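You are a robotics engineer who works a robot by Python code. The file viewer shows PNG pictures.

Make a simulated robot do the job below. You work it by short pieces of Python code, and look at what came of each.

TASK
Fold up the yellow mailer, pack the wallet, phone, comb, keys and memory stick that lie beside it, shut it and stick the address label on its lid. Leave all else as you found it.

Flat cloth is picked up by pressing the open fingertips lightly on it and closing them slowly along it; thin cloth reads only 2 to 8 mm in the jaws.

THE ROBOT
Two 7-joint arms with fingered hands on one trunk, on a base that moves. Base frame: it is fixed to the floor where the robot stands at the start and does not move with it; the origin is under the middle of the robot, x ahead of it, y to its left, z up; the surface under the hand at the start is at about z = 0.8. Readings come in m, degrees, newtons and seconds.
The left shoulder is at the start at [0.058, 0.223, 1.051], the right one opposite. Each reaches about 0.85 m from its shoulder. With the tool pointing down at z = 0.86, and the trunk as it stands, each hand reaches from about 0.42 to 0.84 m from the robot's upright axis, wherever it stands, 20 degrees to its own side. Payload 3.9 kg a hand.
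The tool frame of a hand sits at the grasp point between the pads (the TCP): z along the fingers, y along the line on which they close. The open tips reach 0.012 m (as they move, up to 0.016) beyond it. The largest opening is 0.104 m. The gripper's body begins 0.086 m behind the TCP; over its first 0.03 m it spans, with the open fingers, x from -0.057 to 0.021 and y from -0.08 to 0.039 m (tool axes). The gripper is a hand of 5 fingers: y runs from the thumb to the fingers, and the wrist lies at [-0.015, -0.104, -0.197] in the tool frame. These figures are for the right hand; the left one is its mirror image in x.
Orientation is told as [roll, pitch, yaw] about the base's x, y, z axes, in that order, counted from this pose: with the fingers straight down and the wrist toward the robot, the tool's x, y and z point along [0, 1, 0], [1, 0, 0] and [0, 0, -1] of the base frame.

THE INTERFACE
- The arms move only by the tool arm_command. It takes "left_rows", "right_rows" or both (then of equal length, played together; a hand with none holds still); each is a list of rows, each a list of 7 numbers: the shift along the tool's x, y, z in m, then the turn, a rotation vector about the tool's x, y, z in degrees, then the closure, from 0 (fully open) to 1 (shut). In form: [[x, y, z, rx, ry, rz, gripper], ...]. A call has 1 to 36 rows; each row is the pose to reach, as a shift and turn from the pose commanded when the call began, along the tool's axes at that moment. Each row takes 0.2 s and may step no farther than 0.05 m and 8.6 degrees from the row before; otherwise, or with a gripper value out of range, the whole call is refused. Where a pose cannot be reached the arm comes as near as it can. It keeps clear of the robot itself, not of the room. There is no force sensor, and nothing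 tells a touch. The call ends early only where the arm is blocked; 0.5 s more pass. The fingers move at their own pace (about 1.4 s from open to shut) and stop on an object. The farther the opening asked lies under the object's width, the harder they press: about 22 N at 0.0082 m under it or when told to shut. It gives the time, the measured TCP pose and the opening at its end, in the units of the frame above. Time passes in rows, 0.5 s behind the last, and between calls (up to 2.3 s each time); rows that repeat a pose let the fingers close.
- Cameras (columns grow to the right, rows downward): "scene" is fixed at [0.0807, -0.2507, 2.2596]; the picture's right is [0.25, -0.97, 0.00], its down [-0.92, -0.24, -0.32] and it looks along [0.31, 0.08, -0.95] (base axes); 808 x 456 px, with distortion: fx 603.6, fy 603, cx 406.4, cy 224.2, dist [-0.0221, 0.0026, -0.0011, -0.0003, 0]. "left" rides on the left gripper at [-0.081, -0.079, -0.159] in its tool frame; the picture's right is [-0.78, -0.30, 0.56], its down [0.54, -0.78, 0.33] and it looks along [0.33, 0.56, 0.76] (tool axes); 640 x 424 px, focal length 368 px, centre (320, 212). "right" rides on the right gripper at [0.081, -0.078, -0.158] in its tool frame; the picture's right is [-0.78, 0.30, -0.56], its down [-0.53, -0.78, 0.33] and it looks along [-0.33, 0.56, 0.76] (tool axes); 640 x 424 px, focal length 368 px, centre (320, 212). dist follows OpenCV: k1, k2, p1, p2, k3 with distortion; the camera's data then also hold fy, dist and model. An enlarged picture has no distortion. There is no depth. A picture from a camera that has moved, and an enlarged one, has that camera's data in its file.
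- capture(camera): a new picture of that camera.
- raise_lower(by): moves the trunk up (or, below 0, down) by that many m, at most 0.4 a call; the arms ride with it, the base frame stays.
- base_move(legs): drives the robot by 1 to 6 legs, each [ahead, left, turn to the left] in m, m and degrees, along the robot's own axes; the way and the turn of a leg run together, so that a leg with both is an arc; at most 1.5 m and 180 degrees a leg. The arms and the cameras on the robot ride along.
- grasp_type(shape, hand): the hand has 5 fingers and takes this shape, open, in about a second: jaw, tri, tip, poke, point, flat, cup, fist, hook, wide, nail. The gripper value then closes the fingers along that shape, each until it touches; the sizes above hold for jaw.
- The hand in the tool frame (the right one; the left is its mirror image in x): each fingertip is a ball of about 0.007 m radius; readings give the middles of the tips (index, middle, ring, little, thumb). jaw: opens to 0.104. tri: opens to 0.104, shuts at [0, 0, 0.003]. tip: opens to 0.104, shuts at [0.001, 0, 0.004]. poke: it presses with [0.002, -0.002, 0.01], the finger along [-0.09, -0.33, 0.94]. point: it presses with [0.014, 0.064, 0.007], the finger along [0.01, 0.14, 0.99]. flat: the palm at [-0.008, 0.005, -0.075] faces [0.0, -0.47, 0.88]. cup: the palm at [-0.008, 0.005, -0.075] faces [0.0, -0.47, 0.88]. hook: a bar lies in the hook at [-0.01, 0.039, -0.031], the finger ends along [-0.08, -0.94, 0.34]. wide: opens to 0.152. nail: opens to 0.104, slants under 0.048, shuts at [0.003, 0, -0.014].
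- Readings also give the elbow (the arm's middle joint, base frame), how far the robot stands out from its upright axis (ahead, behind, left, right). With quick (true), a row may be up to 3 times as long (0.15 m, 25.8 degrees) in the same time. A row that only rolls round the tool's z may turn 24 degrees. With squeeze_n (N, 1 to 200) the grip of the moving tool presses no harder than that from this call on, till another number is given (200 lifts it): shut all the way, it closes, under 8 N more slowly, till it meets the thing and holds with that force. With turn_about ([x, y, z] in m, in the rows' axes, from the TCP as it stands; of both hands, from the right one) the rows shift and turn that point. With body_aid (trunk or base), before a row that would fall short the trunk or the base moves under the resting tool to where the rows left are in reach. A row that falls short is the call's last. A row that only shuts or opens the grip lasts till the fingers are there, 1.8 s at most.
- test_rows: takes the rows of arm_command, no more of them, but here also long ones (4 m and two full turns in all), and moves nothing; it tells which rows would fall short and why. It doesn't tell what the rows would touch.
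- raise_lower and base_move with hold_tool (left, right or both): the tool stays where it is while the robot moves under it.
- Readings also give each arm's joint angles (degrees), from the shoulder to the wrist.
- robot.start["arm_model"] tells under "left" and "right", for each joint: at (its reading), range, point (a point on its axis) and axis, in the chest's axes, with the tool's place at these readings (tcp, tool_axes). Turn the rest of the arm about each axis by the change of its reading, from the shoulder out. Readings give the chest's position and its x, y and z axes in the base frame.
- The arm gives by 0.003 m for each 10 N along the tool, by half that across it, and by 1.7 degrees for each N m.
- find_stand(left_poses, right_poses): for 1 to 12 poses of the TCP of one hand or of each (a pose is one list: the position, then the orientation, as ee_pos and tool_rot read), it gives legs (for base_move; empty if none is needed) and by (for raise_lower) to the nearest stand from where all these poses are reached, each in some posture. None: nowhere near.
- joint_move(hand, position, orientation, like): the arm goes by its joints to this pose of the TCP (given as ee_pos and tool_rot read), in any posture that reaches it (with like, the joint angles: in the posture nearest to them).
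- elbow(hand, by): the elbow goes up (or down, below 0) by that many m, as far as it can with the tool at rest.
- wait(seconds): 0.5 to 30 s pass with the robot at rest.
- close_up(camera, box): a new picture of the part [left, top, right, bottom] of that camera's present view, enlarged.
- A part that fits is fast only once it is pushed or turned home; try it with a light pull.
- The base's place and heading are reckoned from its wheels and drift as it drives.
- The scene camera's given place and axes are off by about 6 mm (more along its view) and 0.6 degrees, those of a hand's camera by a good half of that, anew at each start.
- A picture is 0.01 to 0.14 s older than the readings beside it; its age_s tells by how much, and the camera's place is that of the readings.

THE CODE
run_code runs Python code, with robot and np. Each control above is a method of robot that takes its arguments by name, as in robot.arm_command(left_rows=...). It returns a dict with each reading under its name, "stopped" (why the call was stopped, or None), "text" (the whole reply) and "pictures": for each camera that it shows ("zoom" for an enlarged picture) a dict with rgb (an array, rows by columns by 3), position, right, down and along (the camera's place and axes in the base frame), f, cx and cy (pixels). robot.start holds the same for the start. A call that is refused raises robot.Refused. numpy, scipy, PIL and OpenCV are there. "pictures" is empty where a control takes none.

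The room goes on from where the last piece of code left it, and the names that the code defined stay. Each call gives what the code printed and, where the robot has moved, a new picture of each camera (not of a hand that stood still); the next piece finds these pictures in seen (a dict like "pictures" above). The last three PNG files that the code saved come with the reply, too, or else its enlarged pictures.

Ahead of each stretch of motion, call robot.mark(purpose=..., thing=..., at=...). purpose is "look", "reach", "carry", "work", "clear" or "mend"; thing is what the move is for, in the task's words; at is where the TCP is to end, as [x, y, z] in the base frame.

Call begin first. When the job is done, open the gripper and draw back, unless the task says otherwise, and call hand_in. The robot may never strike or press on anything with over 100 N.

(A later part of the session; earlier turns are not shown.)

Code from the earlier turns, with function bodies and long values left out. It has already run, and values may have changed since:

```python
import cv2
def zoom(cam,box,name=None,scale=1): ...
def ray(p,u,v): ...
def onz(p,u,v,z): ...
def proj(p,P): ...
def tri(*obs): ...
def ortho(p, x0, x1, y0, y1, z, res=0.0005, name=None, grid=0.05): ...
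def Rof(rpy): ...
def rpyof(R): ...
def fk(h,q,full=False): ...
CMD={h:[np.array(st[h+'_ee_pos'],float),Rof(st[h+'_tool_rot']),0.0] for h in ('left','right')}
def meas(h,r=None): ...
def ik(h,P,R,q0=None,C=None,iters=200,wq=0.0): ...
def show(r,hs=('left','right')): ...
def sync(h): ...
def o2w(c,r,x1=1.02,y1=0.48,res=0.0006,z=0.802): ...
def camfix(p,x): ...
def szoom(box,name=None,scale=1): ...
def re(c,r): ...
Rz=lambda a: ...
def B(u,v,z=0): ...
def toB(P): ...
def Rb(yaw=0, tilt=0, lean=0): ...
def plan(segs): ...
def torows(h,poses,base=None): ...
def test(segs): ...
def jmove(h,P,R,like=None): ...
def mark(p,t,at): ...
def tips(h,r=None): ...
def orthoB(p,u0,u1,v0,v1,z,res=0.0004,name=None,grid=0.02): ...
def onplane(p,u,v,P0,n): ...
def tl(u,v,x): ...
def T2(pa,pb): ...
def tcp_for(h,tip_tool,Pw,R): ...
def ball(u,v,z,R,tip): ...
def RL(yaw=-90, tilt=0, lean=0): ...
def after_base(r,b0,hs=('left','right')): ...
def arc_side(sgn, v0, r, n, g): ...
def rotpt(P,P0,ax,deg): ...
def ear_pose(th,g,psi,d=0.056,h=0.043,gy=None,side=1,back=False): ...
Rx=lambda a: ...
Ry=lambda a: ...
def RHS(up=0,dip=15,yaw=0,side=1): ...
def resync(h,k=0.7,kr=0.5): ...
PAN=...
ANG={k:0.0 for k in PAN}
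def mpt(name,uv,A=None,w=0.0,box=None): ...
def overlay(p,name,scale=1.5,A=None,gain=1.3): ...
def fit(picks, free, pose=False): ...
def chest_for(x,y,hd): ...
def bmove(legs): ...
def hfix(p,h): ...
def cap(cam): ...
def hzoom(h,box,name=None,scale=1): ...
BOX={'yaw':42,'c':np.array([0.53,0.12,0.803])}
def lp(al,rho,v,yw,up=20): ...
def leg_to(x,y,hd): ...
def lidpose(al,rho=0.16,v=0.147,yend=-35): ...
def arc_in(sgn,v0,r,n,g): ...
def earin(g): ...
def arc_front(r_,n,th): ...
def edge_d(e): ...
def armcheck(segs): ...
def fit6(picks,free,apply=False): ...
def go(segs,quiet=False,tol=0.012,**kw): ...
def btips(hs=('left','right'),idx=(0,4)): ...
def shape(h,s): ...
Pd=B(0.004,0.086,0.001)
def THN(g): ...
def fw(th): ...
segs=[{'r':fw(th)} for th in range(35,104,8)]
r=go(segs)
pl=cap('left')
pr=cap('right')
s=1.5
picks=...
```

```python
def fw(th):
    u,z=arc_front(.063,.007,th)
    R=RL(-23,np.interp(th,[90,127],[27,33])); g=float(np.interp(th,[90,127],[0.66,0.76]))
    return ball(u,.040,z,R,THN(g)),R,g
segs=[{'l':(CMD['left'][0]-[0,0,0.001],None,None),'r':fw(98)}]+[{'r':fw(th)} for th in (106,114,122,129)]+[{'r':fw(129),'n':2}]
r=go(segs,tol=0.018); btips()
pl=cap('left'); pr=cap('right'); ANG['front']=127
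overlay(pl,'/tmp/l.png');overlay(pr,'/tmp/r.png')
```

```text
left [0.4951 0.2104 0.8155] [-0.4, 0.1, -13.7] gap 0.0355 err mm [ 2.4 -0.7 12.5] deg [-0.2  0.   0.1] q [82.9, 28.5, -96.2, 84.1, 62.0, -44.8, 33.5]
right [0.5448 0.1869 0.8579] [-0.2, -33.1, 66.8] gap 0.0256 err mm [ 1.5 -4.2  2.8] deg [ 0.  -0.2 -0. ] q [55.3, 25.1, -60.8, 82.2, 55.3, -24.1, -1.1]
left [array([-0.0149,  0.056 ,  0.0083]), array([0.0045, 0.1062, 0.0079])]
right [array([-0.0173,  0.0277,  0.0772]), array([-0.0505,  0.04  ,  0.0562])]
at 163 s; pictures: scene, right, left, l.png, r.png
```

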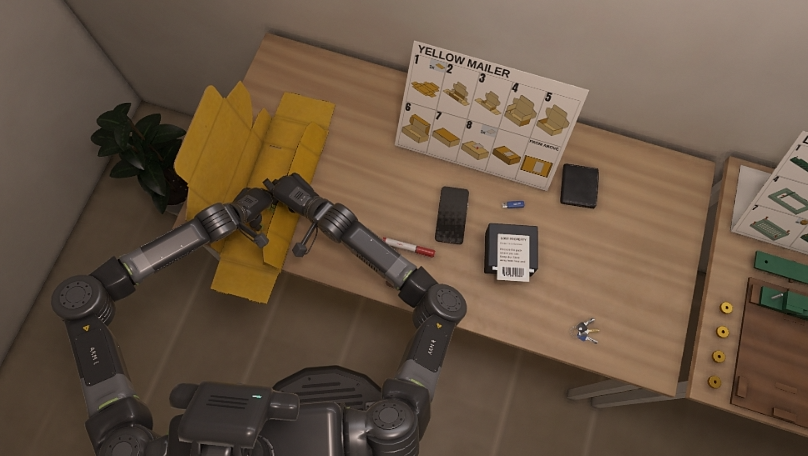

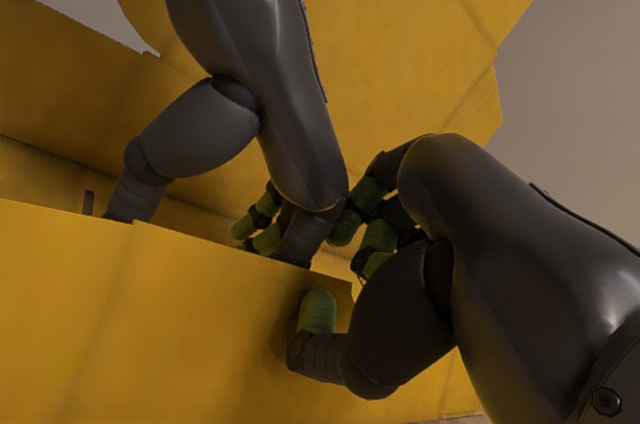

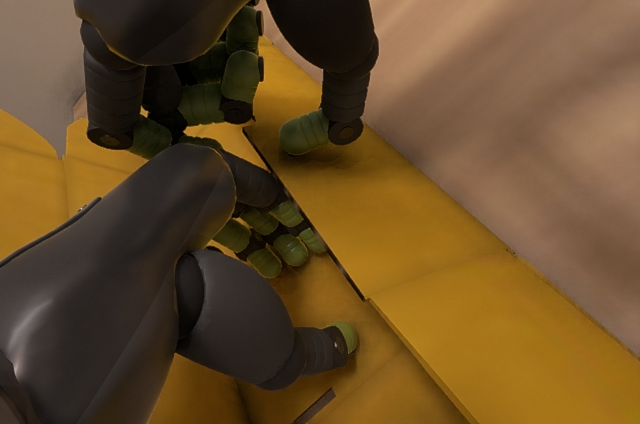

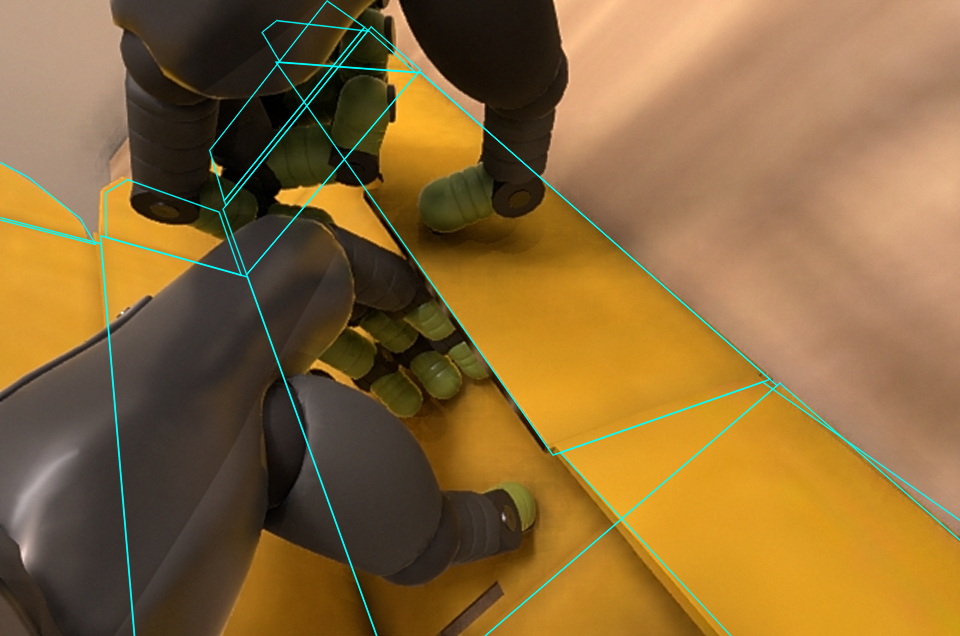

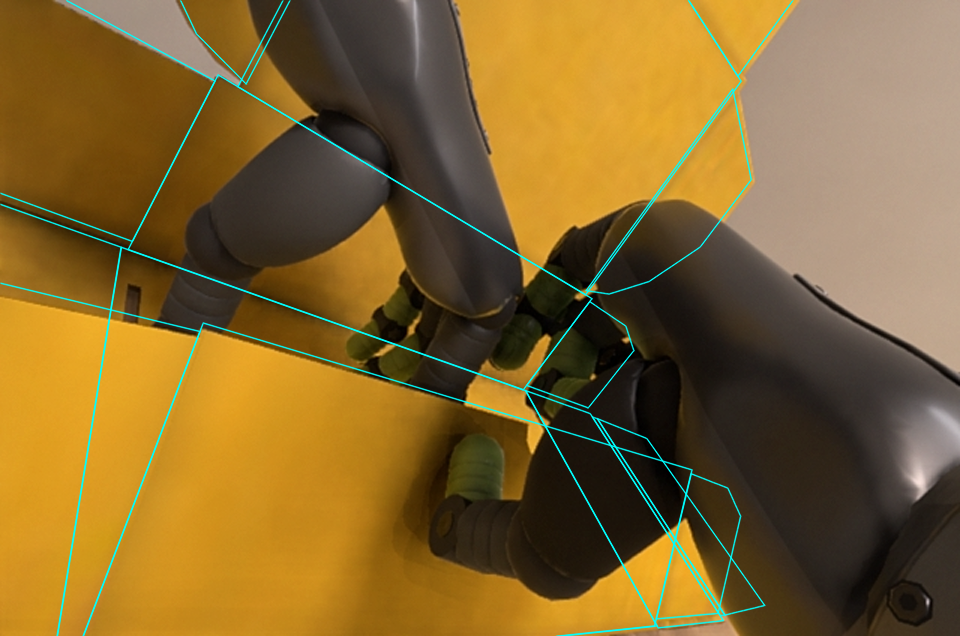

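```python
P,R,g=fw(78)
Pend=P+[0,0,0.035]
segs=[{'r':fw(th)} for th in (118,106,96,87,78)]+[{'r':(Pend,RL(-18,20),0.55),'n':2}]
mark('clear','front wall of the mailer',Pend)
r=go(segs,tol=0.018); btips()
pl=cap('left'); pr=cap('right'); ANG['front']=88
overlay(pl,'/tmp/l.png');overlay(pr,'/tmp/r.png')
```

```text
right [0.5471 0.141  0.8981] [-0.1, -19.9, 71.9] gap 0.0467 err mm [2.3 0.  1.4] deg [-0.1 -0.1  0.2] q [66.5, 30.6, -63.5, 84.7, 72.2, -41.9, -8.1]
left [array([-0.0141,  0.0582,  0.0073]), array([0.004 , 0.1062, 0.0087])]
right [array([-0.0502,  0.0206,  0.1184]), array([-0.1055,  0.0389,  0.0972])]
at 166 s; pictures: scene, right, l.png, r.png
```

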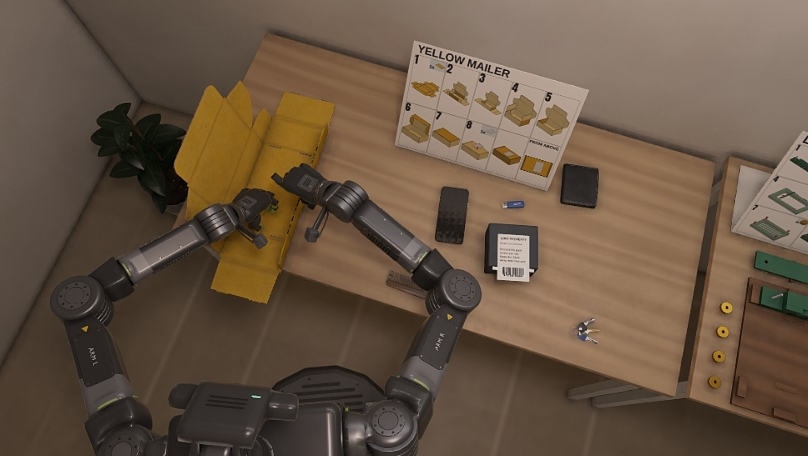

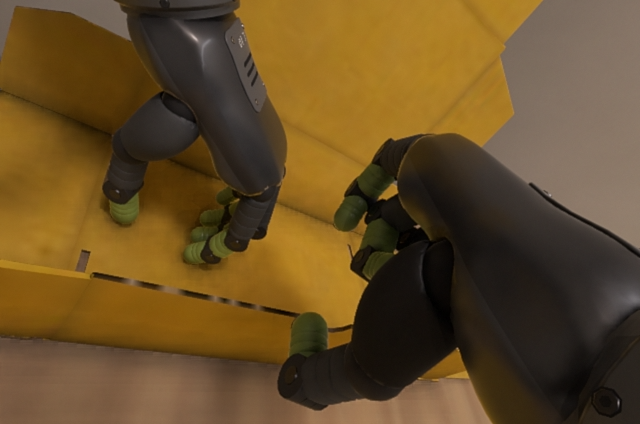

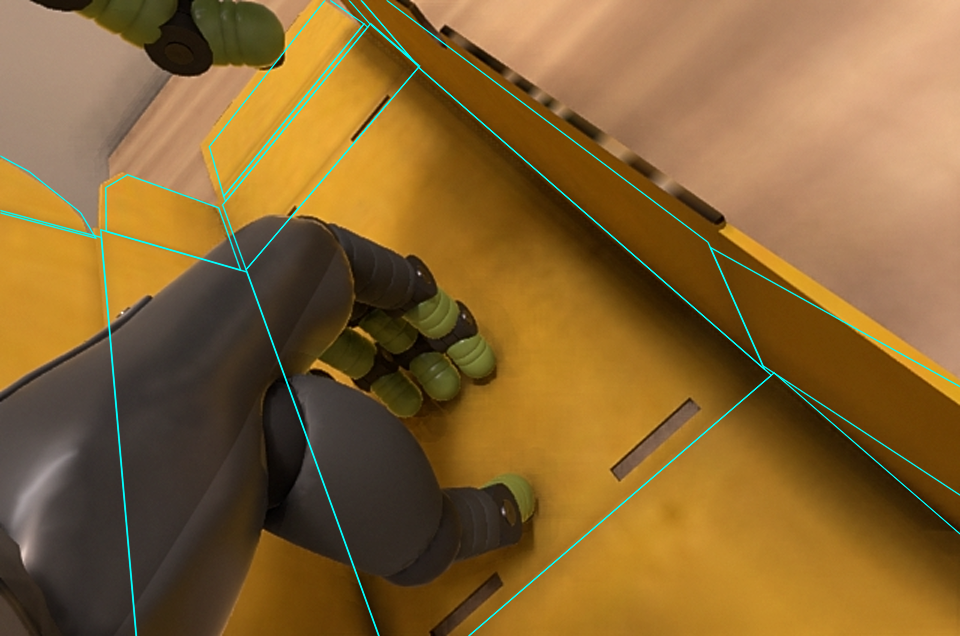

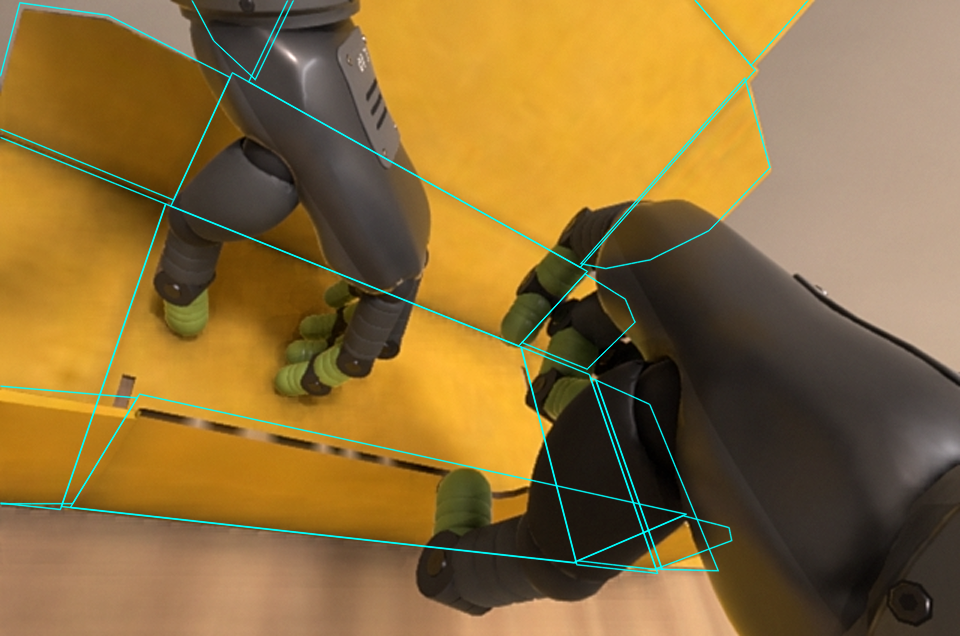

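```python
s=1.5
picks=[(pl,s,'base',(-0.059,0.12),(695,404)),(pl,s,'base',(-0.026,0.12),(616,474)),(pl,s,'front',(-0.158,0.1235),(724,226)),(pl,s,'inR',(0.0737,-0.288),(203,147)),(pr,s,'front',(-0.158,0.1235),(138,412)),(pr,s,'base',(-0.026,0.12),(129,376)),(pl,s,'base',(0.026,0.12),(499,578)),(pl,s,'base',(-0.059,-0.12),(389,97)),(pl,s,'base',(-0.026,-0.12),(353,139)),(pr,s,'back',(0.1595,-0.1235),(583,268))]
fit(picks,['front','back'],pose=True)
z1=szoom([160,60,400,320],'/tmp/z1.png',1); overlay(z1,'/tmp/z1.png')
```

```text
{'front': np.float64(83.6), 'back': np.float64(78.0)} {'yaw': np.float64(89.95956214385649), 'c': array([0.5748, 0.2144, 0.803 ])} res mm [ 0.5  0.2 -0.3  0.8 -1.  -2.6  1.1 -0.2  0.3 -1.2 -1.2 -0.8  0.1  0.2  2.2  0.6  1.5  1.6  0.8 -0.6]
at 166 s; pictures: z1.png
```

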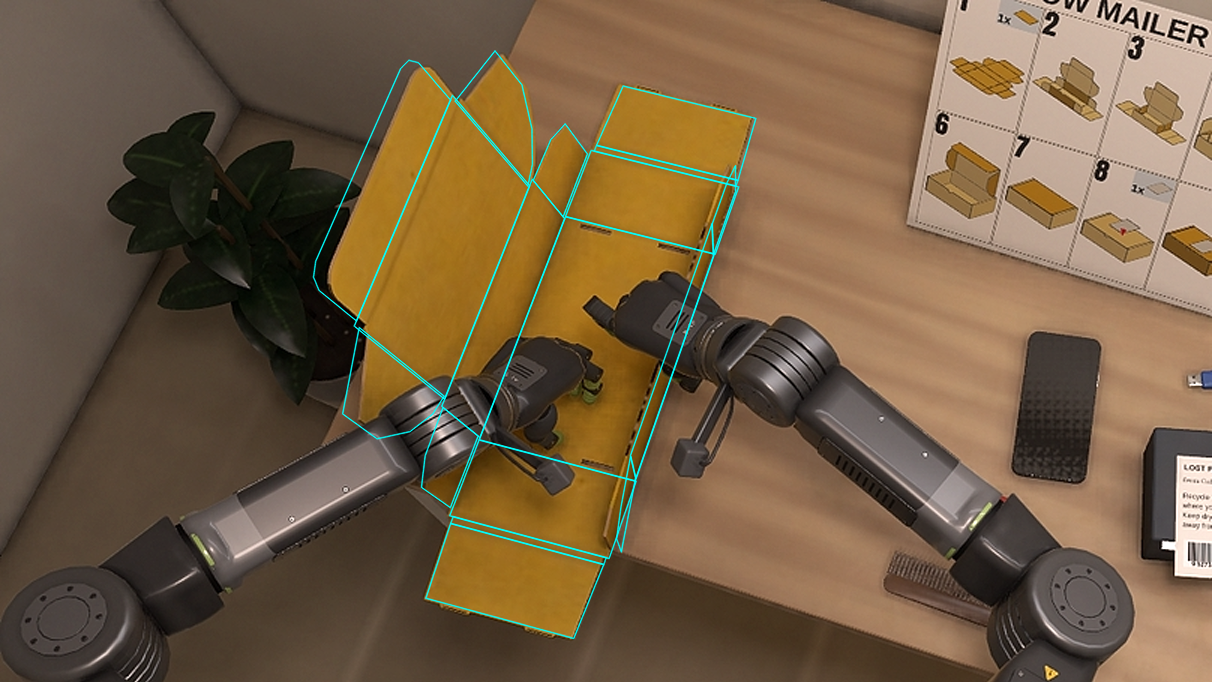

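```python
ANG.update(front=84,back=80,eFL=0,lid=0)
from matplotlib.path import Path as MPath
```

```text
Traceback (most recent call last):
  File "code88", line 2, in <module>
    from matplotlib.path import Path as MPath
ModuleNotFoundError: No module named 'matplotlib'
at 166 s; pictures: none, as the robot has not moved
```

```python
def jawballs(g,hand='left'):
    m=-1 if hand=='left' else 1
    op=np.array([[0.006,0.059,0.003],[-0.011,0.059,0.004],[-0.028,0.06,0],[-0.043,0.057,-0.019],[0,-0.06,0.002]])
    sh=np.array([[0.006,0.007,0.004],[-0.011,0.007,0.004],[-0.027,0.008,0],[-0.042,0.01,-0.012],[0,-0.008,0.003]])
    T=op+g*(sh-op); out=[]
    for i in range(4):
        mcp=np.array([T[i,0],0.018,-0.075-(0.004 if i==3 else 0)]); d=T[i]-mcp; n=np.array([0,d[2],-d[1]]); n/=np.linalg.norm(n)
        b=0.004+0.015*g
        out+=[(T[i],0.0073,'t%d'%i),(mcp+0.8*d+0.65*b*n,0.008,'d%d'%i),(mcp+0.5*d+b*n,0.0088,'p%d'%i),(mcp+0.25*d+0.5*b*n,0.009,'q%d'%i),(mcp,0.012,'m%d'%i)]
    base=np.array([0,-0.03,-0.085]); d=T[4]-base; n=np.array([0,-d[2],d[1]]); n/=np.linalg.norm(n); b=0.005+0.012*g
    out+=[(T[4],0.0085,'t4'),(base+0.75*d+0.6*b*n,0.0095,'d4'),(base+0.45*d+b*n,0.014,'p4'),(base+0.2*d+0.5*b*n,0.018,'q4')]
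    for x in (-0.04,-0.018,0.004):
        for y,z in ((0.012,-0.095),(-0.02,-0.11),(-0.05,-0.125)): out.append((np.array([x,y,z]),0.02,'b'))
    out+=[(np.array([-0.015,-0.104,-0.197]),0.045,'w'),(np.array([-0.015,-0.075,-0.155]),0.036,'w2'),(np.array([0.081,-0.082,-0.168]),0.022,'cam')]
    P=np.array([o[0] for o in out])*[m,1,1]
    return P,np.array([o[1] for o in out]),[o[2] for o in out]
def pframe(k,A=None):
    O=mpt(k,[(0,0),(1,0),(0,1)],A); return O[0],O[1]-O[0],O[2]-O[0],np.cross(O[1]-O[0],O[2]-O[0])
def pdist(k,Pw,A=None):
    O,eu,ev,n=pframe(k,A); d=Pw-O; uv=np.c_[d@eu,d@ev]; w=d@n
    poly=(np.array(PAN[k][3])*1e4).astype(np.float32)
    s=np.array([max(0,-cv2.pointPolygonTest(poly,(float(a*1e4),float(b*1e4)),True))/1e4 for a,b in uv])
    return np.hypot(s,w)-0.0015,uv,w
def clearance(h,P,R,g,A=None,skip=(),top=3,balls=None):
    Pb,rb,nm=balls or jawballs(g,h); W=P+Pb@R.T; res=[]
    for k in PAN:
        if k in skip: continue
        d=pdist(k,W,A)[0]-rb; i=d.argmin(); res.append((round(float(d[i])*1000,1),k,nm[i]))
    return sorted(res)[:top]
def ear_push(h,k,gam,R,g,rho,z,press=0.001):
    # TCP such that the hand touches the ear's outer face, deepest ball near radius rho, TCP at height z
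    A=dict(ANG); A[k]=gam; O,eu,ev,n=pframe(k,A); sv=1 if k[2]=='L' else -1
    uh=-0.118 if k[1]=='F' else 0.12
    H=O+eu*uh+ev*sv*0.1235; er=ev*sv; er=er-er[2]*np.array([0,0,1.]); er/=np.linalg.norm(er)
    nh=n-n[2]*np.array([0,0,1.]); nh/=np.linalg.norm(nh)
    Pb,rb,nm=jawballs(g,h); off=Pb@R.T; tipi=[i for i,s in enumerate(nm) if s[0]=='t']
    wts=np.exp(((off[tipi]@nh)-(off[tipi]@nh).max())/0.004); a=(wts@(off[tipi]@er))/wts.sum()
    P=H+er*(rho-a)-nh*0.08; P[2]=BOX['c'][2]+z
    for it in range(60):
        d=pdist(k,P+off,A)[0]-rb
        if d.min()<1e-4: break
        P=P+nh*min(d.min(),0.01)
    i=d.argmin(); uv=pdist(k,P+off,A)[1][i]
    return P+nh*press,nm[i],abs(uv[1])-0.1235,abs(uv[0])-0.08
def earpath(h,k,gams,yawf,tilt=55,g=0.88,rho=0.057,z=0.03,verbose=True):
    out=[]
    for gam in gams:
        R=RL(yawf(gam),tilt); P,nm,r_,h_=ear_push(h,k,gam,R,g,rho,z); A=dict(ANG); A[k]=gam
        if verbose: print(k,gam,toB(P).round(3),nm,round(r_,3),round(h_,3),clearance(h,P,R,g,A,skip=(k,),top=2))
        out.append((P,R,g))
    return out
gams=[0,15,30,45,60,75,90,105,118,130]
FL=earpath('left','eFL',gams,lambda g:np.interp(g,[0,60,130],[-68,-80,-108]))
BL=earpath('left','eBL',gams,lambda g:np.interp(g,[0,60,130],[-108,-92,-62]))
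Rh=RL(-8,0); Ph=B(0.002,-0.003,0.003)
print(clearance('right',Ph+[0,0,0.01],Rh,0.66))
q,e,p=ik('right',Ph,Rh); print(q.round(),e,p[3].round(3))
for P,R,g in FL[::3]+BL[::3]:
    q,e,p=ik('left',P,R); print(q.round(),round(e,4),p[3].round(3),p[5].round(3))
```

```text
eFL 0 [-0.132  0.164  0.03 ] d3 0.062 0.068 [(39.0, 'front', 't2'), (39.0, 'outL', 't2')]
eFL 15 [-0.116  0.168  0.03 ] d3 0.064 0.066 [(31.2, 'outL', 't4'), (33.8, 'front', 't1')]
eFL 30 [-0.1   0.17  0.03] t3 0.064 0.047 [(16.6, 'outL', 't4'), (24.9, 'stL', 'd4')]
eFL 45 [-0.081  0.167  0.03 ] t3 0.07 0.045 [(6.8, 'outL', 't4'), (11.5, 'stL', 'd4')]
eFL 60 [-0.064  0.163  0.03 ] t2 0.06 0.036 [(6.6, 'outL', 'd4'), (7.7, 'inL', 'p4')]
eFL 75 [-0.048  0.155  0.03 ] t2 0.067 0.035 [(6.6, 'outL', 'd4'), (7.7, 'inL', 'p4')]
eFL 90 [-0.036  0.143  0.03 ] t1 0.058 0.032 [(6.6, 'outL', 'd4'), (8.6, 'stL', 'p4')]
eFL 105 [-0.028  0.129  0.03 ] t0 0.047 0.033 [(6.6, 'outL', 'd4'), (8.7, 'base', 't4')]
eFL 118 [-0.026  0.115  0.03 ] t0 0.051 0.033 [(6.6, 'outL', 'd4'), (6.7, 'base', 't4')]
eFL 130 [-0.028  0.104  0.03 ] t0 0.053 0.033 [(6.6, 'outL', 'd4'), (6.7, 'base', 't4')]
eBL 0 [0.107 0.188 0.03 ] d0 0.061 0.061 [(22.5, 'outL', 't4'), (27.6, 'stL', 't4')]
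eBL 15 [0.09 0.19 0.03] d0 0.062 0.058 [(9.7, 'outL', 't4'), (14.2, 'stL', 't4')]
eBL 30 [0.073 0.187 0.03 ] d0 0.063 0.055 [(6.6, 'inL', 'd4'), (6.7, 'outL', 't4')]
eBL 45 [0.059 0.18  0.03 ] t0 0.058 0.034 [(6.6, 'stL', 'd4'), (6.7, 'outL', 't4')]
eBL 60 [0.047 0.17  0.03 ] t0 0.059 0.032 [(6.6, 'outL', 'd4'), (7.5, 'stL', 'd4')]
eBL 75 [0.036 0.158 0.03 ] t0 0.06 0.03 [(6.6, 'outL', 'd4'), (7.7, 'inL', 'p4')]
eBL 90 [0.027 0.143 0.03 ] t0 0.063 0.029 [(6.6, 'outL', 'd4'), (8.7, 'stL', 'p4')]
eBL 105 [0.021 0.125 0.03 ] t0 0.068 0.028 [(6.6, 'outL', 'd4'), (7.4, 'base', 't4')]
eBL 118 [0.018 0.109 0.03 ] t1 0.057 0.031 [(6.6, 'outL', 'd4'), (6.7, 'base', 't4')]
eBL 130 [0.019 0.094 0.03 ] t2 0.047 0.036 [(6.6, 'base', 'd4'), (7.6, 'outL', 'd4')]
[(0.2, 'base', 't1'), (31.3, 'front', 'p4'), (40.4, 'back', 'd0')]
[ 77.  -5. -66.  21.  88. -55. -48.] 3.471953509290094e-05 [ 0.35  -0.083  1.051]
[  49.   11.  -99.  102.  -48. -100.   95.] 0.0 [0.122 0.303 0.905] [0.199 0.014 0.861]
[ 44.  26. -92. 110. -53. -81.  96.] 0.0 [0.062 0.37  0.904] [0.188 0.098 0.861]
[ 33.  37. -69. 108. -58. -43.  99.] 0.0 [-0.01   0.404  0.901] [0.211 0.202 0.861]
[ 23.  28. -41.  97. -32.  -1.  65.] 0.0002 [-0.024  0.359  0.863] [0.265 0.269 0.861]
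[ 10.  47. -27. 100. -10.  15.  54.] 0.0 [-0.118  0.421  0.91 ] [0.181 0.405 0.861]
[  9.  42. -35. 110. -71. -13. 108.] 0.0001 [-0.113  0.398  0.888] [0.176 0.312 0.861]
[ 39.  40. -77. 108. -54. -59. 102.] 0.0 [0.001 0.424 0.925] [0.211 0.215 0.861]
[ 51.  24. -88.  95. -44. -83. 101.] 0.0 [0.095 0.374 0.931] [0.278 0.143 0.861]
at 166 s; pictures: none, as the robot has not moved
```

```python
resync('right',0.8)
Rh=RL(-10,0); Ph=B(-0.008,0.0,0.0035)
s1=[{'l':(B(0.0,0.086,0.03),None,0.66),'n':2},
    {'l':(B(-0.01,0.17,0.045),RL(-92,30),0.88),'r':(B(-0.06,0.015,0.112),RL(-14,10),0.55)},
    {'l':(B(-0.04,0.235,0.04),RL(-80,50),0.88),'r':(B(-0.008,0.0,0.10),Rh,0.55)}]
s2=[{'l':(B(-0.125,0.228,0.034),RL(-70,55),0.88),'r':(B(-0.008,0.0,0.06),Rh,0.55),'n':4},
    {'l':(FL[0][0]+Rz(BOX['yaw'])@np.array([-0.008,0.004,0]),FL[0][1],0.88),'r':(B(-0.008,0.0,0.018),Rh,0.66),'n':3},
    {'r':(Ph,Rh,0.66),'n':3}]
test(s1+s2); armcheck(s1+s2)
o=plan(s1+s2)
for h in o: print(h,min([(clearance(h,*x,top=1,skip=('base',))[0],i) for i,x in enumerate(o[h])]))
```

```text
19 rows: every row is in reach
left fingertips at the last pose, as now bent (base frame): [[0.425, 0.076, 0.852], [0.419, 0.092, 0.852], [0.41, 0.106, 0.854], [0.396, 0.117, 0.863], [0.395, 0.071, 0.811]]
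right fingertips at the last pose, as now bent (base frame): [[0.578, 0.236, 0.82], [0.582, 0.201, 0.853], [0.597, 0.195, 0.862], [0.608, 0.192, 0.868], [0.567, 0.175, 0.82]]
left clearance 0.184 (15, array([0.195, 0.006, 0.861])) ik err 0.0001 elbow range 85.0 127.0
right clearance 0.171 (0, array([ 0.37 , -0.288,  1.012])) ik err 0.0001 elbow range 33.0 84.0
left ((4.2, 'eFL', 't3'), 14)
right ((3.5, 'front', 't4'), 0)
at 166 s; pictures: scene
```

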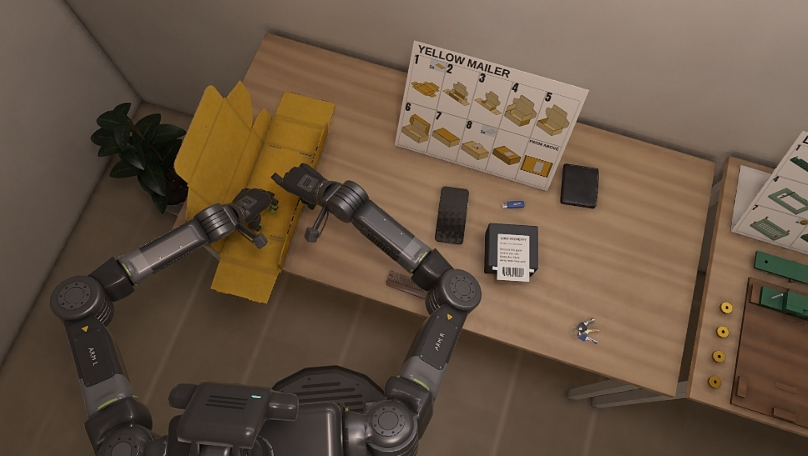

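```python
mark('reach','front-left ear of the mailer',FL[0][0])
go(s1,quiet=True); shape('right','jaw')
r=go(s2,tol=0.016); btips(idx=range(5))
pl=cap('left'); pr=cap('right')
overlay(pl,'/tmp/l.png');overlay(pr,'/tmp/r.png')
```

```text
left [0.407  0.0743 0.8329] [-0.2, -55.0, 22.1] gap 0.0114 err mm [ 0.6 -0.1 -0.1] deg [-0.1 -0.  -0. ] q [36.4, 10.8, -87.1, 102.0, -59.0, -90.3, 87.7]
right [0.5752 0.2075 0.8134] [0.2, -0.2, 80.1] gap 0.0367 err mm [0.4 1.1 6.9] deg [0.2 0.2 0.1] q [74.8, 0.8, -65.9, 34.1, 81.7, -55.7, -37.5]
left [array([-0.142 ,  0.1556,  0.0381]), array([-0.1254,  0.1615,  0.0388]), array([-0.1123,  0.1708,  0.0411]), array([-0.1009,  0.1846,  0.0494]), array([-0.1425,  0.1731,  0.0167])]
right [array([0.0185, 0.0008, 0.0068]), array([ 0.0155, -0.0156,  0.0062]), array([ 0.0128, -0.0307,  0.0092]), array([ 0.012 , -0.0481,  0.0233]), array([-0.0312,  0.0042,  0.0069])]
at 173 s; pictures: scene, right, left, l.png, r.png
```

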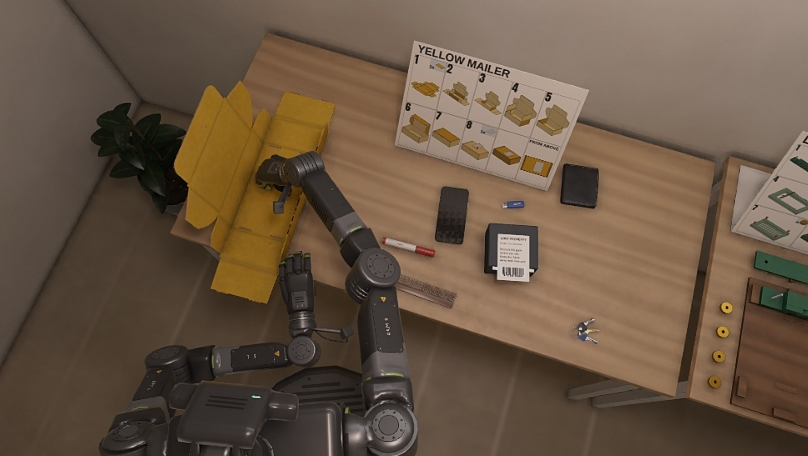

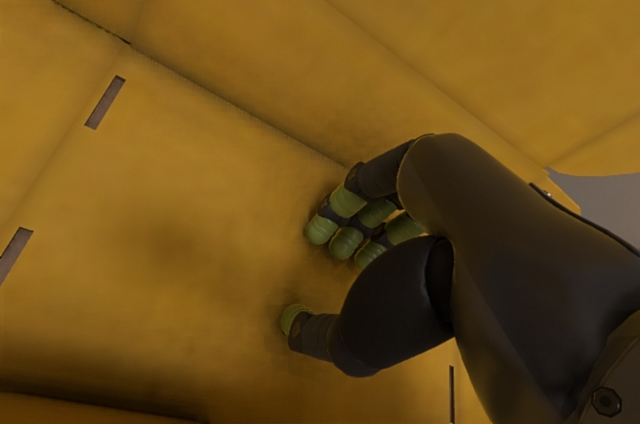

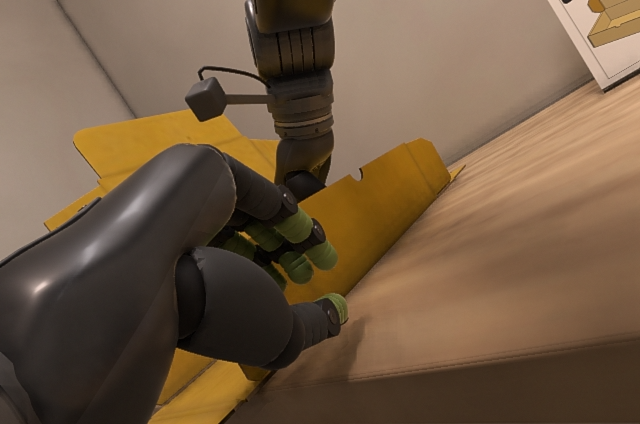

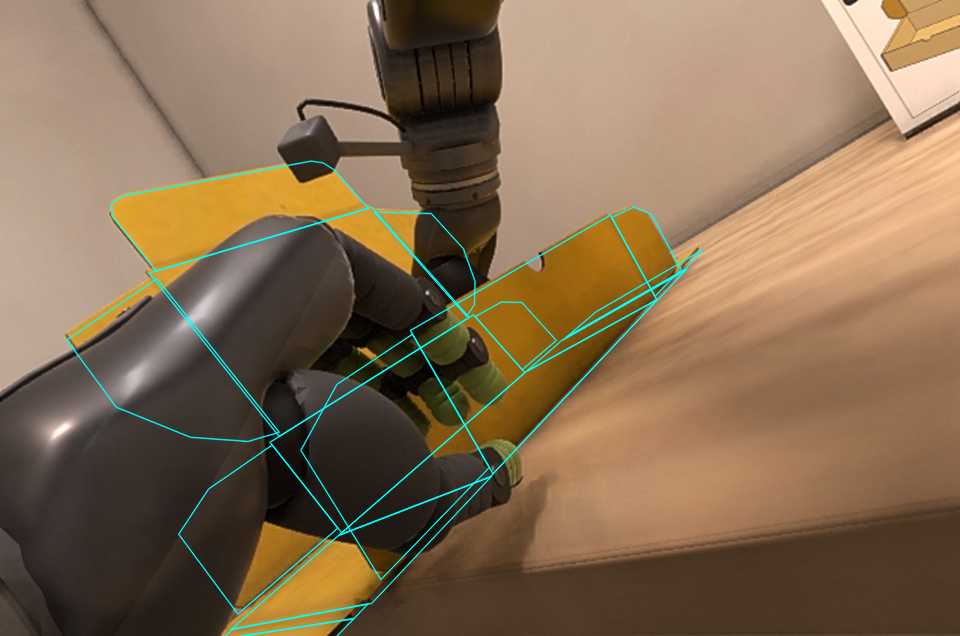

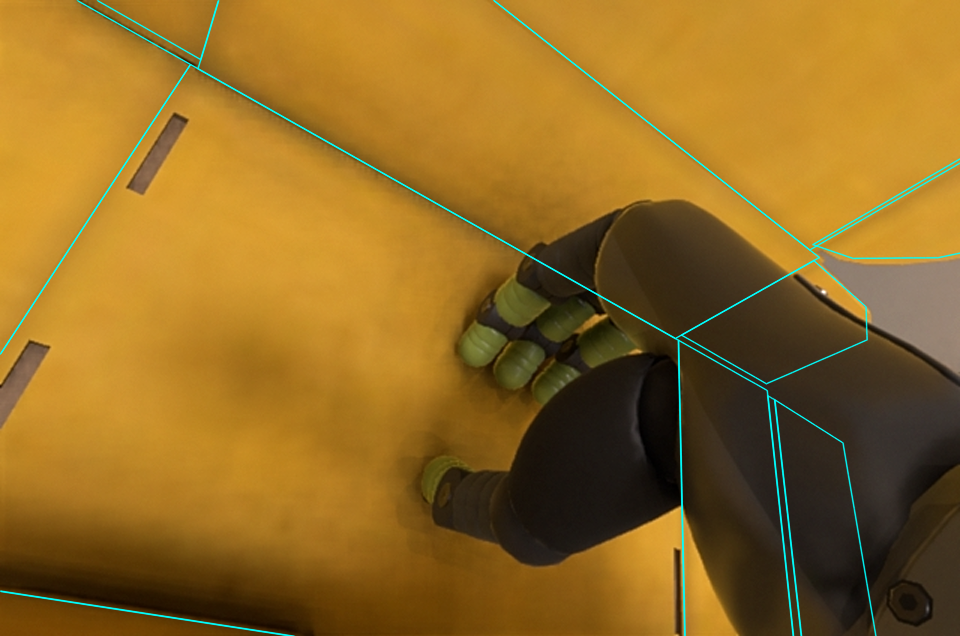

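```python
mark('work','front-left ear of the mailer',FL[-1][0])
segs=[{'l':x} for x in FL]+[{'l':FL[-1],'n':2}]
r=go(segs); show(r,['right']); btips(idx=range(5),hs=['left'])
ANG['eFL']=130
pl=cap('left'); pr=cap('right'); z1=szoom([190,170,330,290],None,1)
overlay(pl,'/tmp/l.png');overlay(pr,'/tmp/r.png');overlay(z1,'/tmp/z1.png')
```

```text
left [0.4719 0.1877 0.835 ] [0.0, -55.4, -18.0] gap 0.0122 err mm [0.6 1.5 2. ] deg [-0.1 -0.4  0. ] q [53.8, 41.5, -87.3, 97.2, -74.6, -31.3, 134.2]
right [0.5736 0.2084 0.8145] [-0.2, -0.2, 79.9] gap 0.0347 err mm [-1.2  2.   8. ] deg [ 0.2 -0.2 -0.1] q [74.6, 1.4, -66.1, 35.5, 81.3, -55.4, -36.7]
left [array([-0.035 ,  0.0942,  0.0415]), array([-0.0197,  0.0898,  0.0402]), array([-0.0035,  0.0874,  0.0433]), array([0.0139, 0.0914, 0.0518]), array([-0.0252,  0.1084,  0.0188])]
at 177 s; pictures: scene, left, l.png, r.png, z1.png
```

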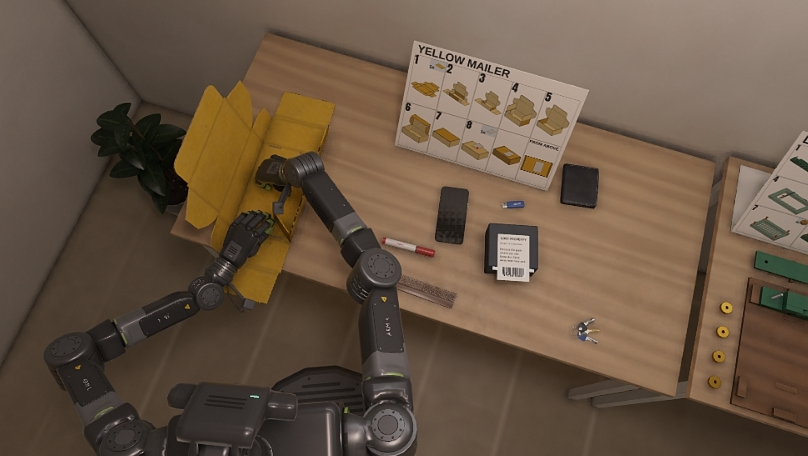

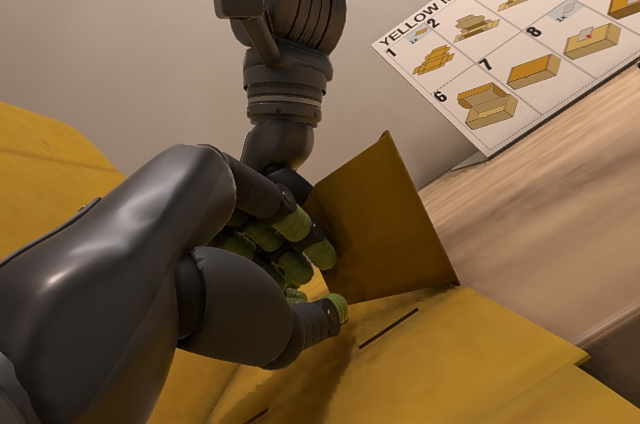

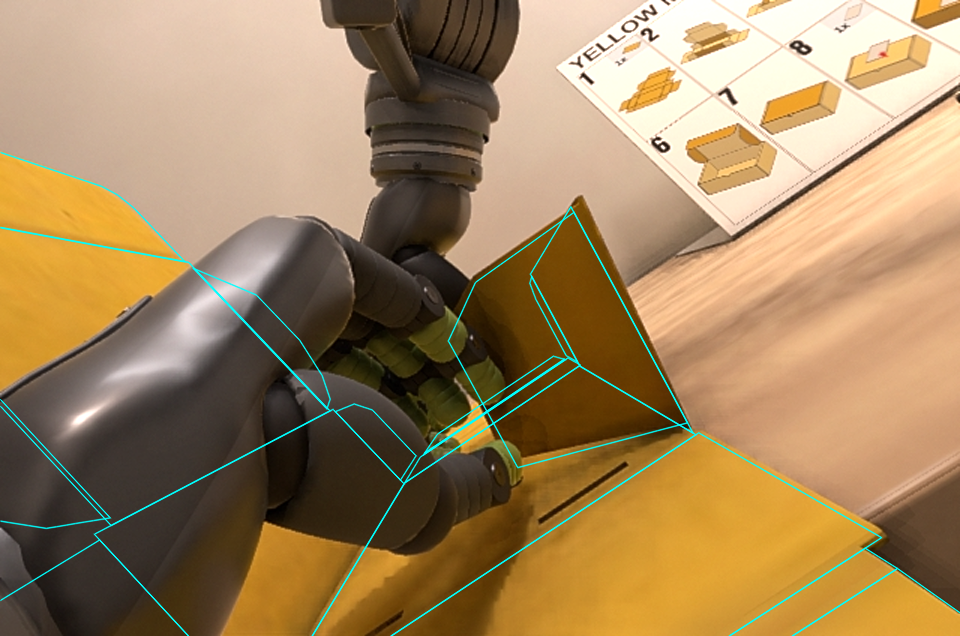

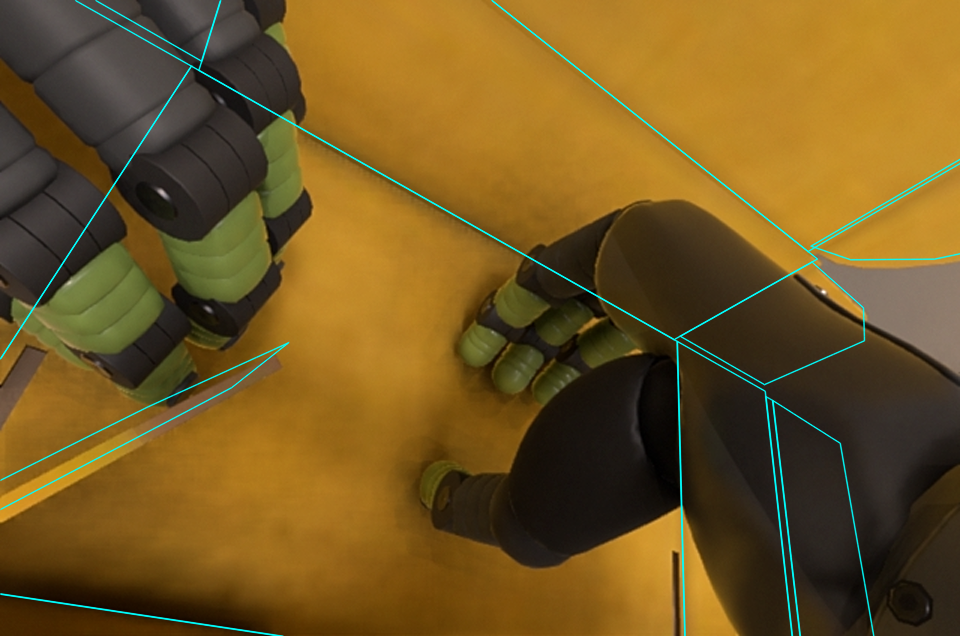

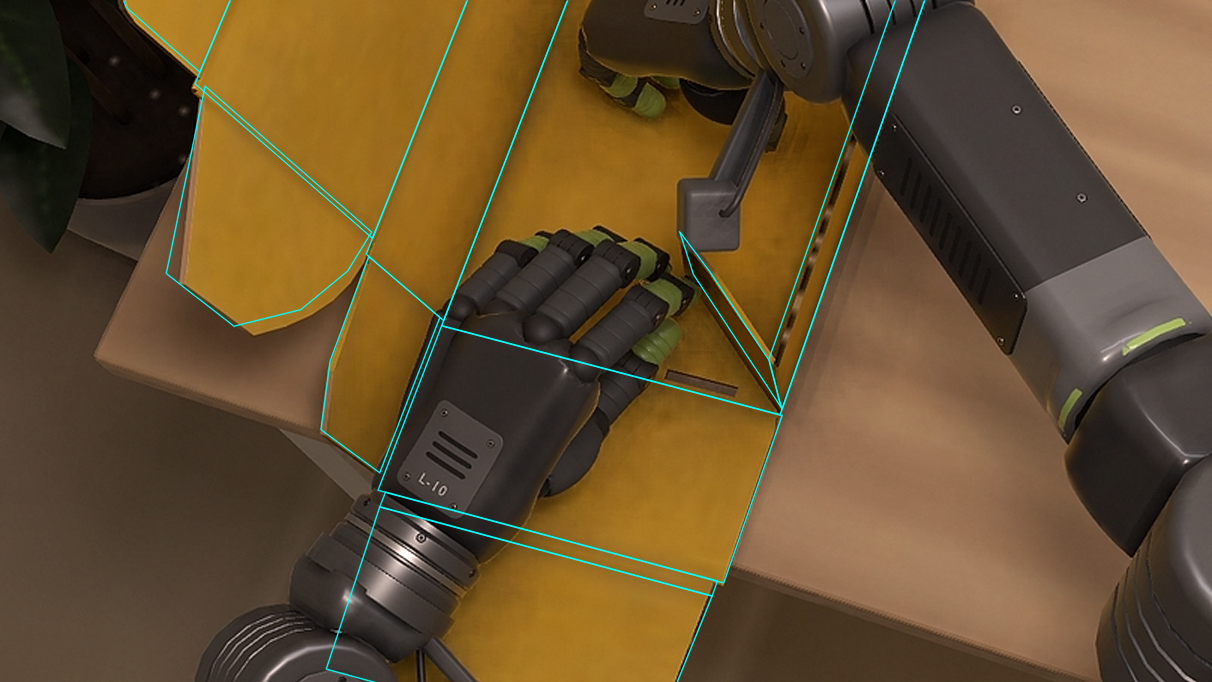

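```python
ANG.update(front=83,flL=10,eFL=88)
Rb=Rz(BOX['yaw'])
BL=earpath('left','eBL',gams,lambda g:np.interp(g,[0,60,130],[-108,-92,-66]),verbose=False)
s1=[{'l':(B(-0.026,0.125,0.03),RL(-104,55),0.88)},{'l':(B(-0.024,0.15,0.03),RL(-100,55),0.88)},{'l':(B(0.0,0.195,0.031),RL(-100,55),0.88)},{'l':(B(0.04,0.232,0.032),RL(-102,55),0.88),'v':0.05},
    {'l':(B(0.112,0.232,0.032),RL(-108,55),0.88)},{'l':(BL[0][0]+Rb@np.array([0.008,0.003,0]),BL[0][1],0.88),'v':0.045}]
o=plan(s1); print([(clearance('left',*x,top=1,skip=('base','outL','stL','inL'))[0]) for i,x in enumerate(o['left'])])
s2=[{'l':x} for x in BL]+[{'l':BL[-1],'n':2}]
test(s1+s2)
mark('reach','back-left ear of the mailer',BL[0][0])
go(s1,quiet=True)
pr0=cap('right'); pl0=cap('left')
mark('work','back-left ear of the mailer',BL[-1][0])
r=go(s2); show(r,['right']); btips(idx=range(5),hs=['left'])
overlay(pr0,'/tmp/r0.png')
ANG['eBL']=130
pl=cap('left'); pr=cap('right'); z1=szoom([190,170,330,290],None,1)
overlay(pr,'/tmp/r.png');overlay(z1,'/tmp/z1.png')
```

```text
[(-5.4, 'eFL', 'd0'), (2.7, 'eFL', 't1'), (25.5, 'eFL', 't1'), (38.7, 'eBL', 't3'), (20.4, 'eBL', 't3'), (18.3, 'eBL', 't3'), (11.3, 'eBL', 't1'), (19.8, 'eBL', 't0'), (6.9, 'eBL', 'd0')]
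21 rows: every row is in reach
left fingertips at the last pose, as now bent (base frame): [[0.494, 0.231, 0.843], [0.487, 0.245, 0.842], [0.478, 0.259, 0.845], [0.463, 0.27, 0.853], [0.477, 0.229, 0.82]]
left [0.4812 0.2276 0.8342] [-0.5, -55.1, 24.2] gap 0.0111 err mm [-0.3 -2.7  1.2] deg [-0.2 -0.2 -0.2] q [44.6, 26.0, -79.4, 97.2, -49.1, -74.3, 98.0]
right [0.5756 0.2071 0.8152] [-0.3, 0.0, 80.0] gap 0.0352 err mm [0.8 0.7 8.7] deg [-0.1 -0.3  0. ] q [75.6, 1.6, -69.2, 34.9, 84.2, -54.5, -36.8]
left [array([0.0125, 0.0813, 0.0405]), array([0.0272, 0.0886, 0.0393]), array([0.0424, 0.0969, 0.0423]), array([0.0513, 0.1122, 0.0508]), array([0.0106, 0.0989, 0.018 ])]
at 182 s; pictures: scene, left, r0.png, r.png, z1.png
```

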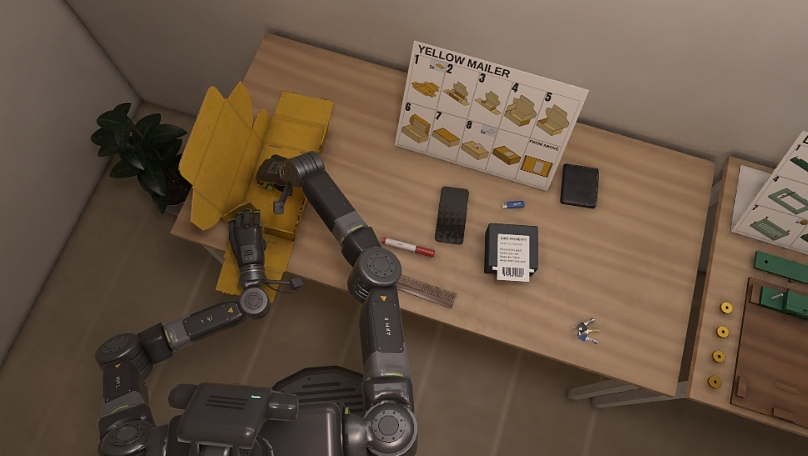

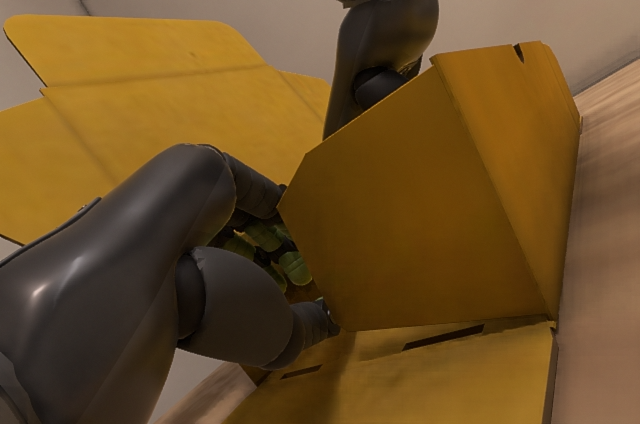

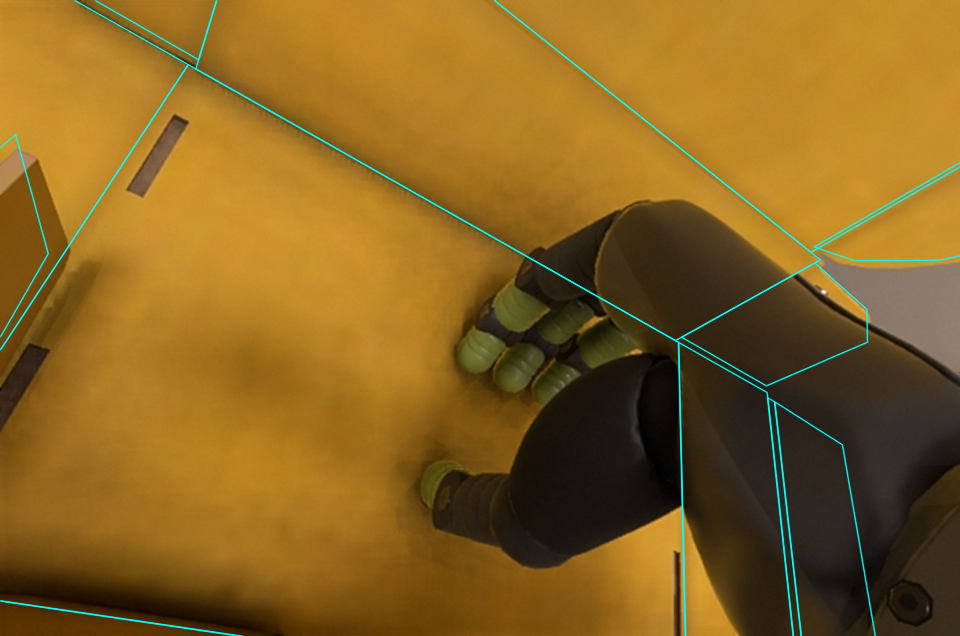

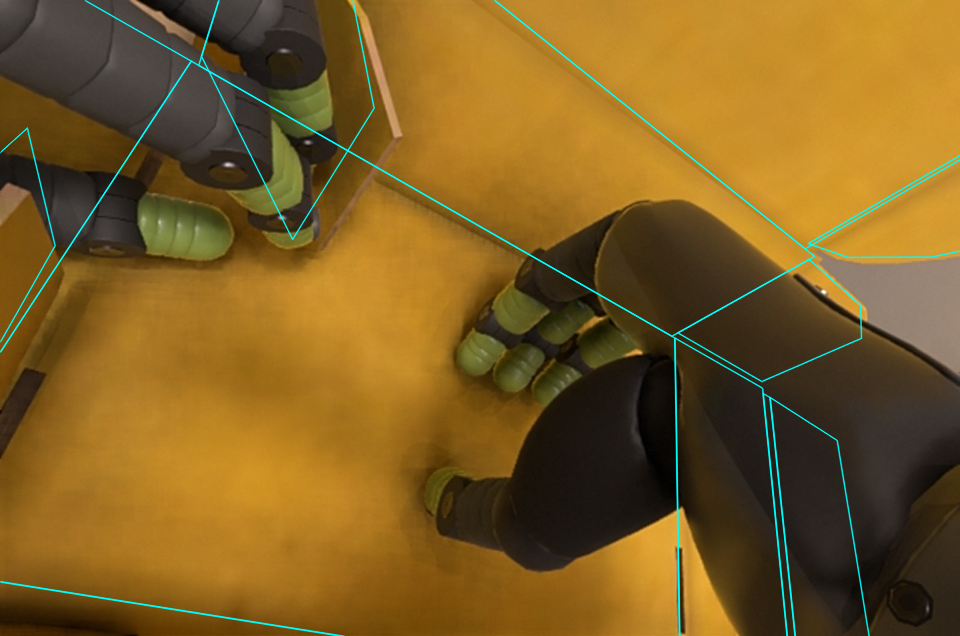

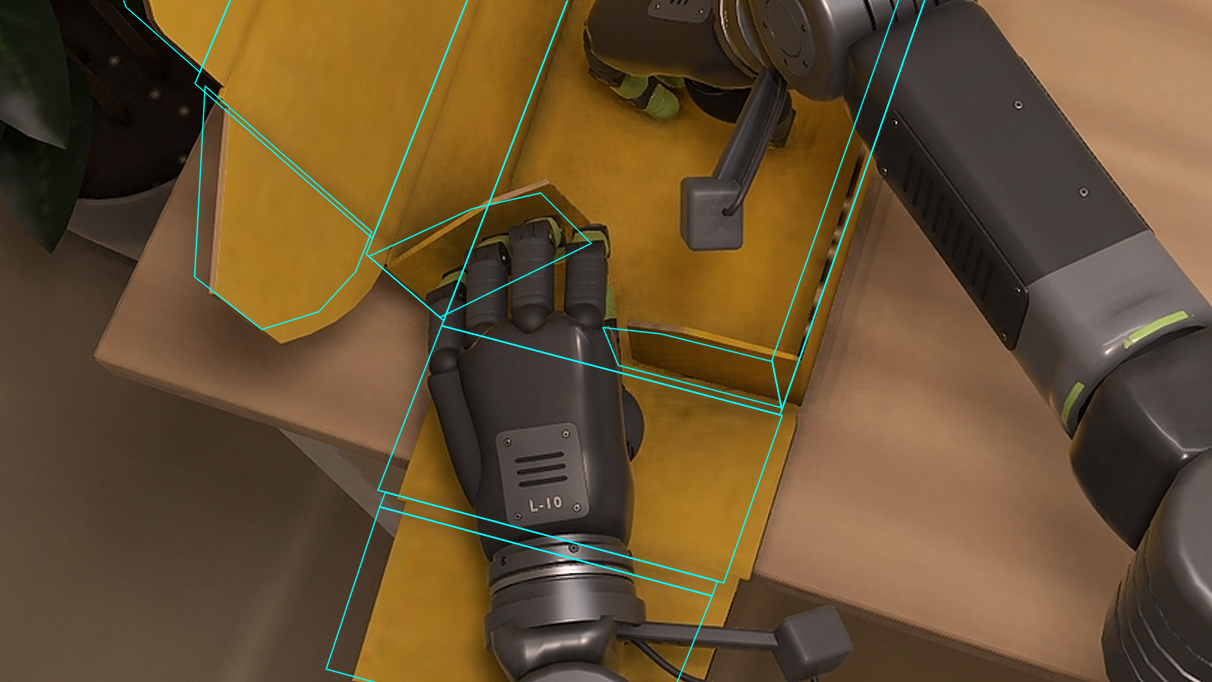

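```python
s=1.5
picks=[(z1,s,'base',(-0.0795,0.126),(797,405)),(z1,s,'outL',(-0.0805,0.206),(750,579)),(z1,s,'front',(-0.158,0.1235),(797,357)),(z1,s,'eBL',(0.142,0.199),(548,181)),(z1,s,'back',(0.157,0.1235),(390,263)),(z1,s,'eFL',(-0.14,0.199),(628,325)),
(pr,s,'base',(-0.026,0.12),(33,372)),(pr,s,'eBL',(0.142,0.199),(399,137)),(pr,s,'eBL',(0.085,0.199),(322,247)),
(pl,1,'base',(-0.059,0.12),(483,329)),(pl,1,'base',(-0.026,0.12),(404,346)),(pl,1,'eFL',(-0.154,0.172),(306,155)),(pl,1,'eFL',(-0.14,0.199),(277,207)),(pl,1,'base',(-0.0795,-0.126),(581,118))]
fit(picks,['front','back','eFL','eBL'],pose=True)
overlay(pl,'/tmp/l.png');overlay(pr,'/tmp/r.png');overlay(z1,'/tmp/z1.png')
```

```text
{'front': np.float64(81.1), 'back': np.float64(80.8), 'eFL': np.float64(88.2), 'eBL': np.float64(137.3)} {'yaw': np.float64(90.99280611790164), 'c': array([0.5771, 0.2082, 0.803 ])} res mm [ 1.   2.4 -1.7 -0.  -0.3 -0.1  1.1 -2.8  0.4 -1.6 -0.2 -1.1  0.7 -0.2  0.8 -1.  -1.9  2.9  0.7  0.6  0.6  1.4  0.4 -2.9 -0.4  2.8  2.1 10.7]
at 182 s; pictures: l.png, r.png, z1.png
```

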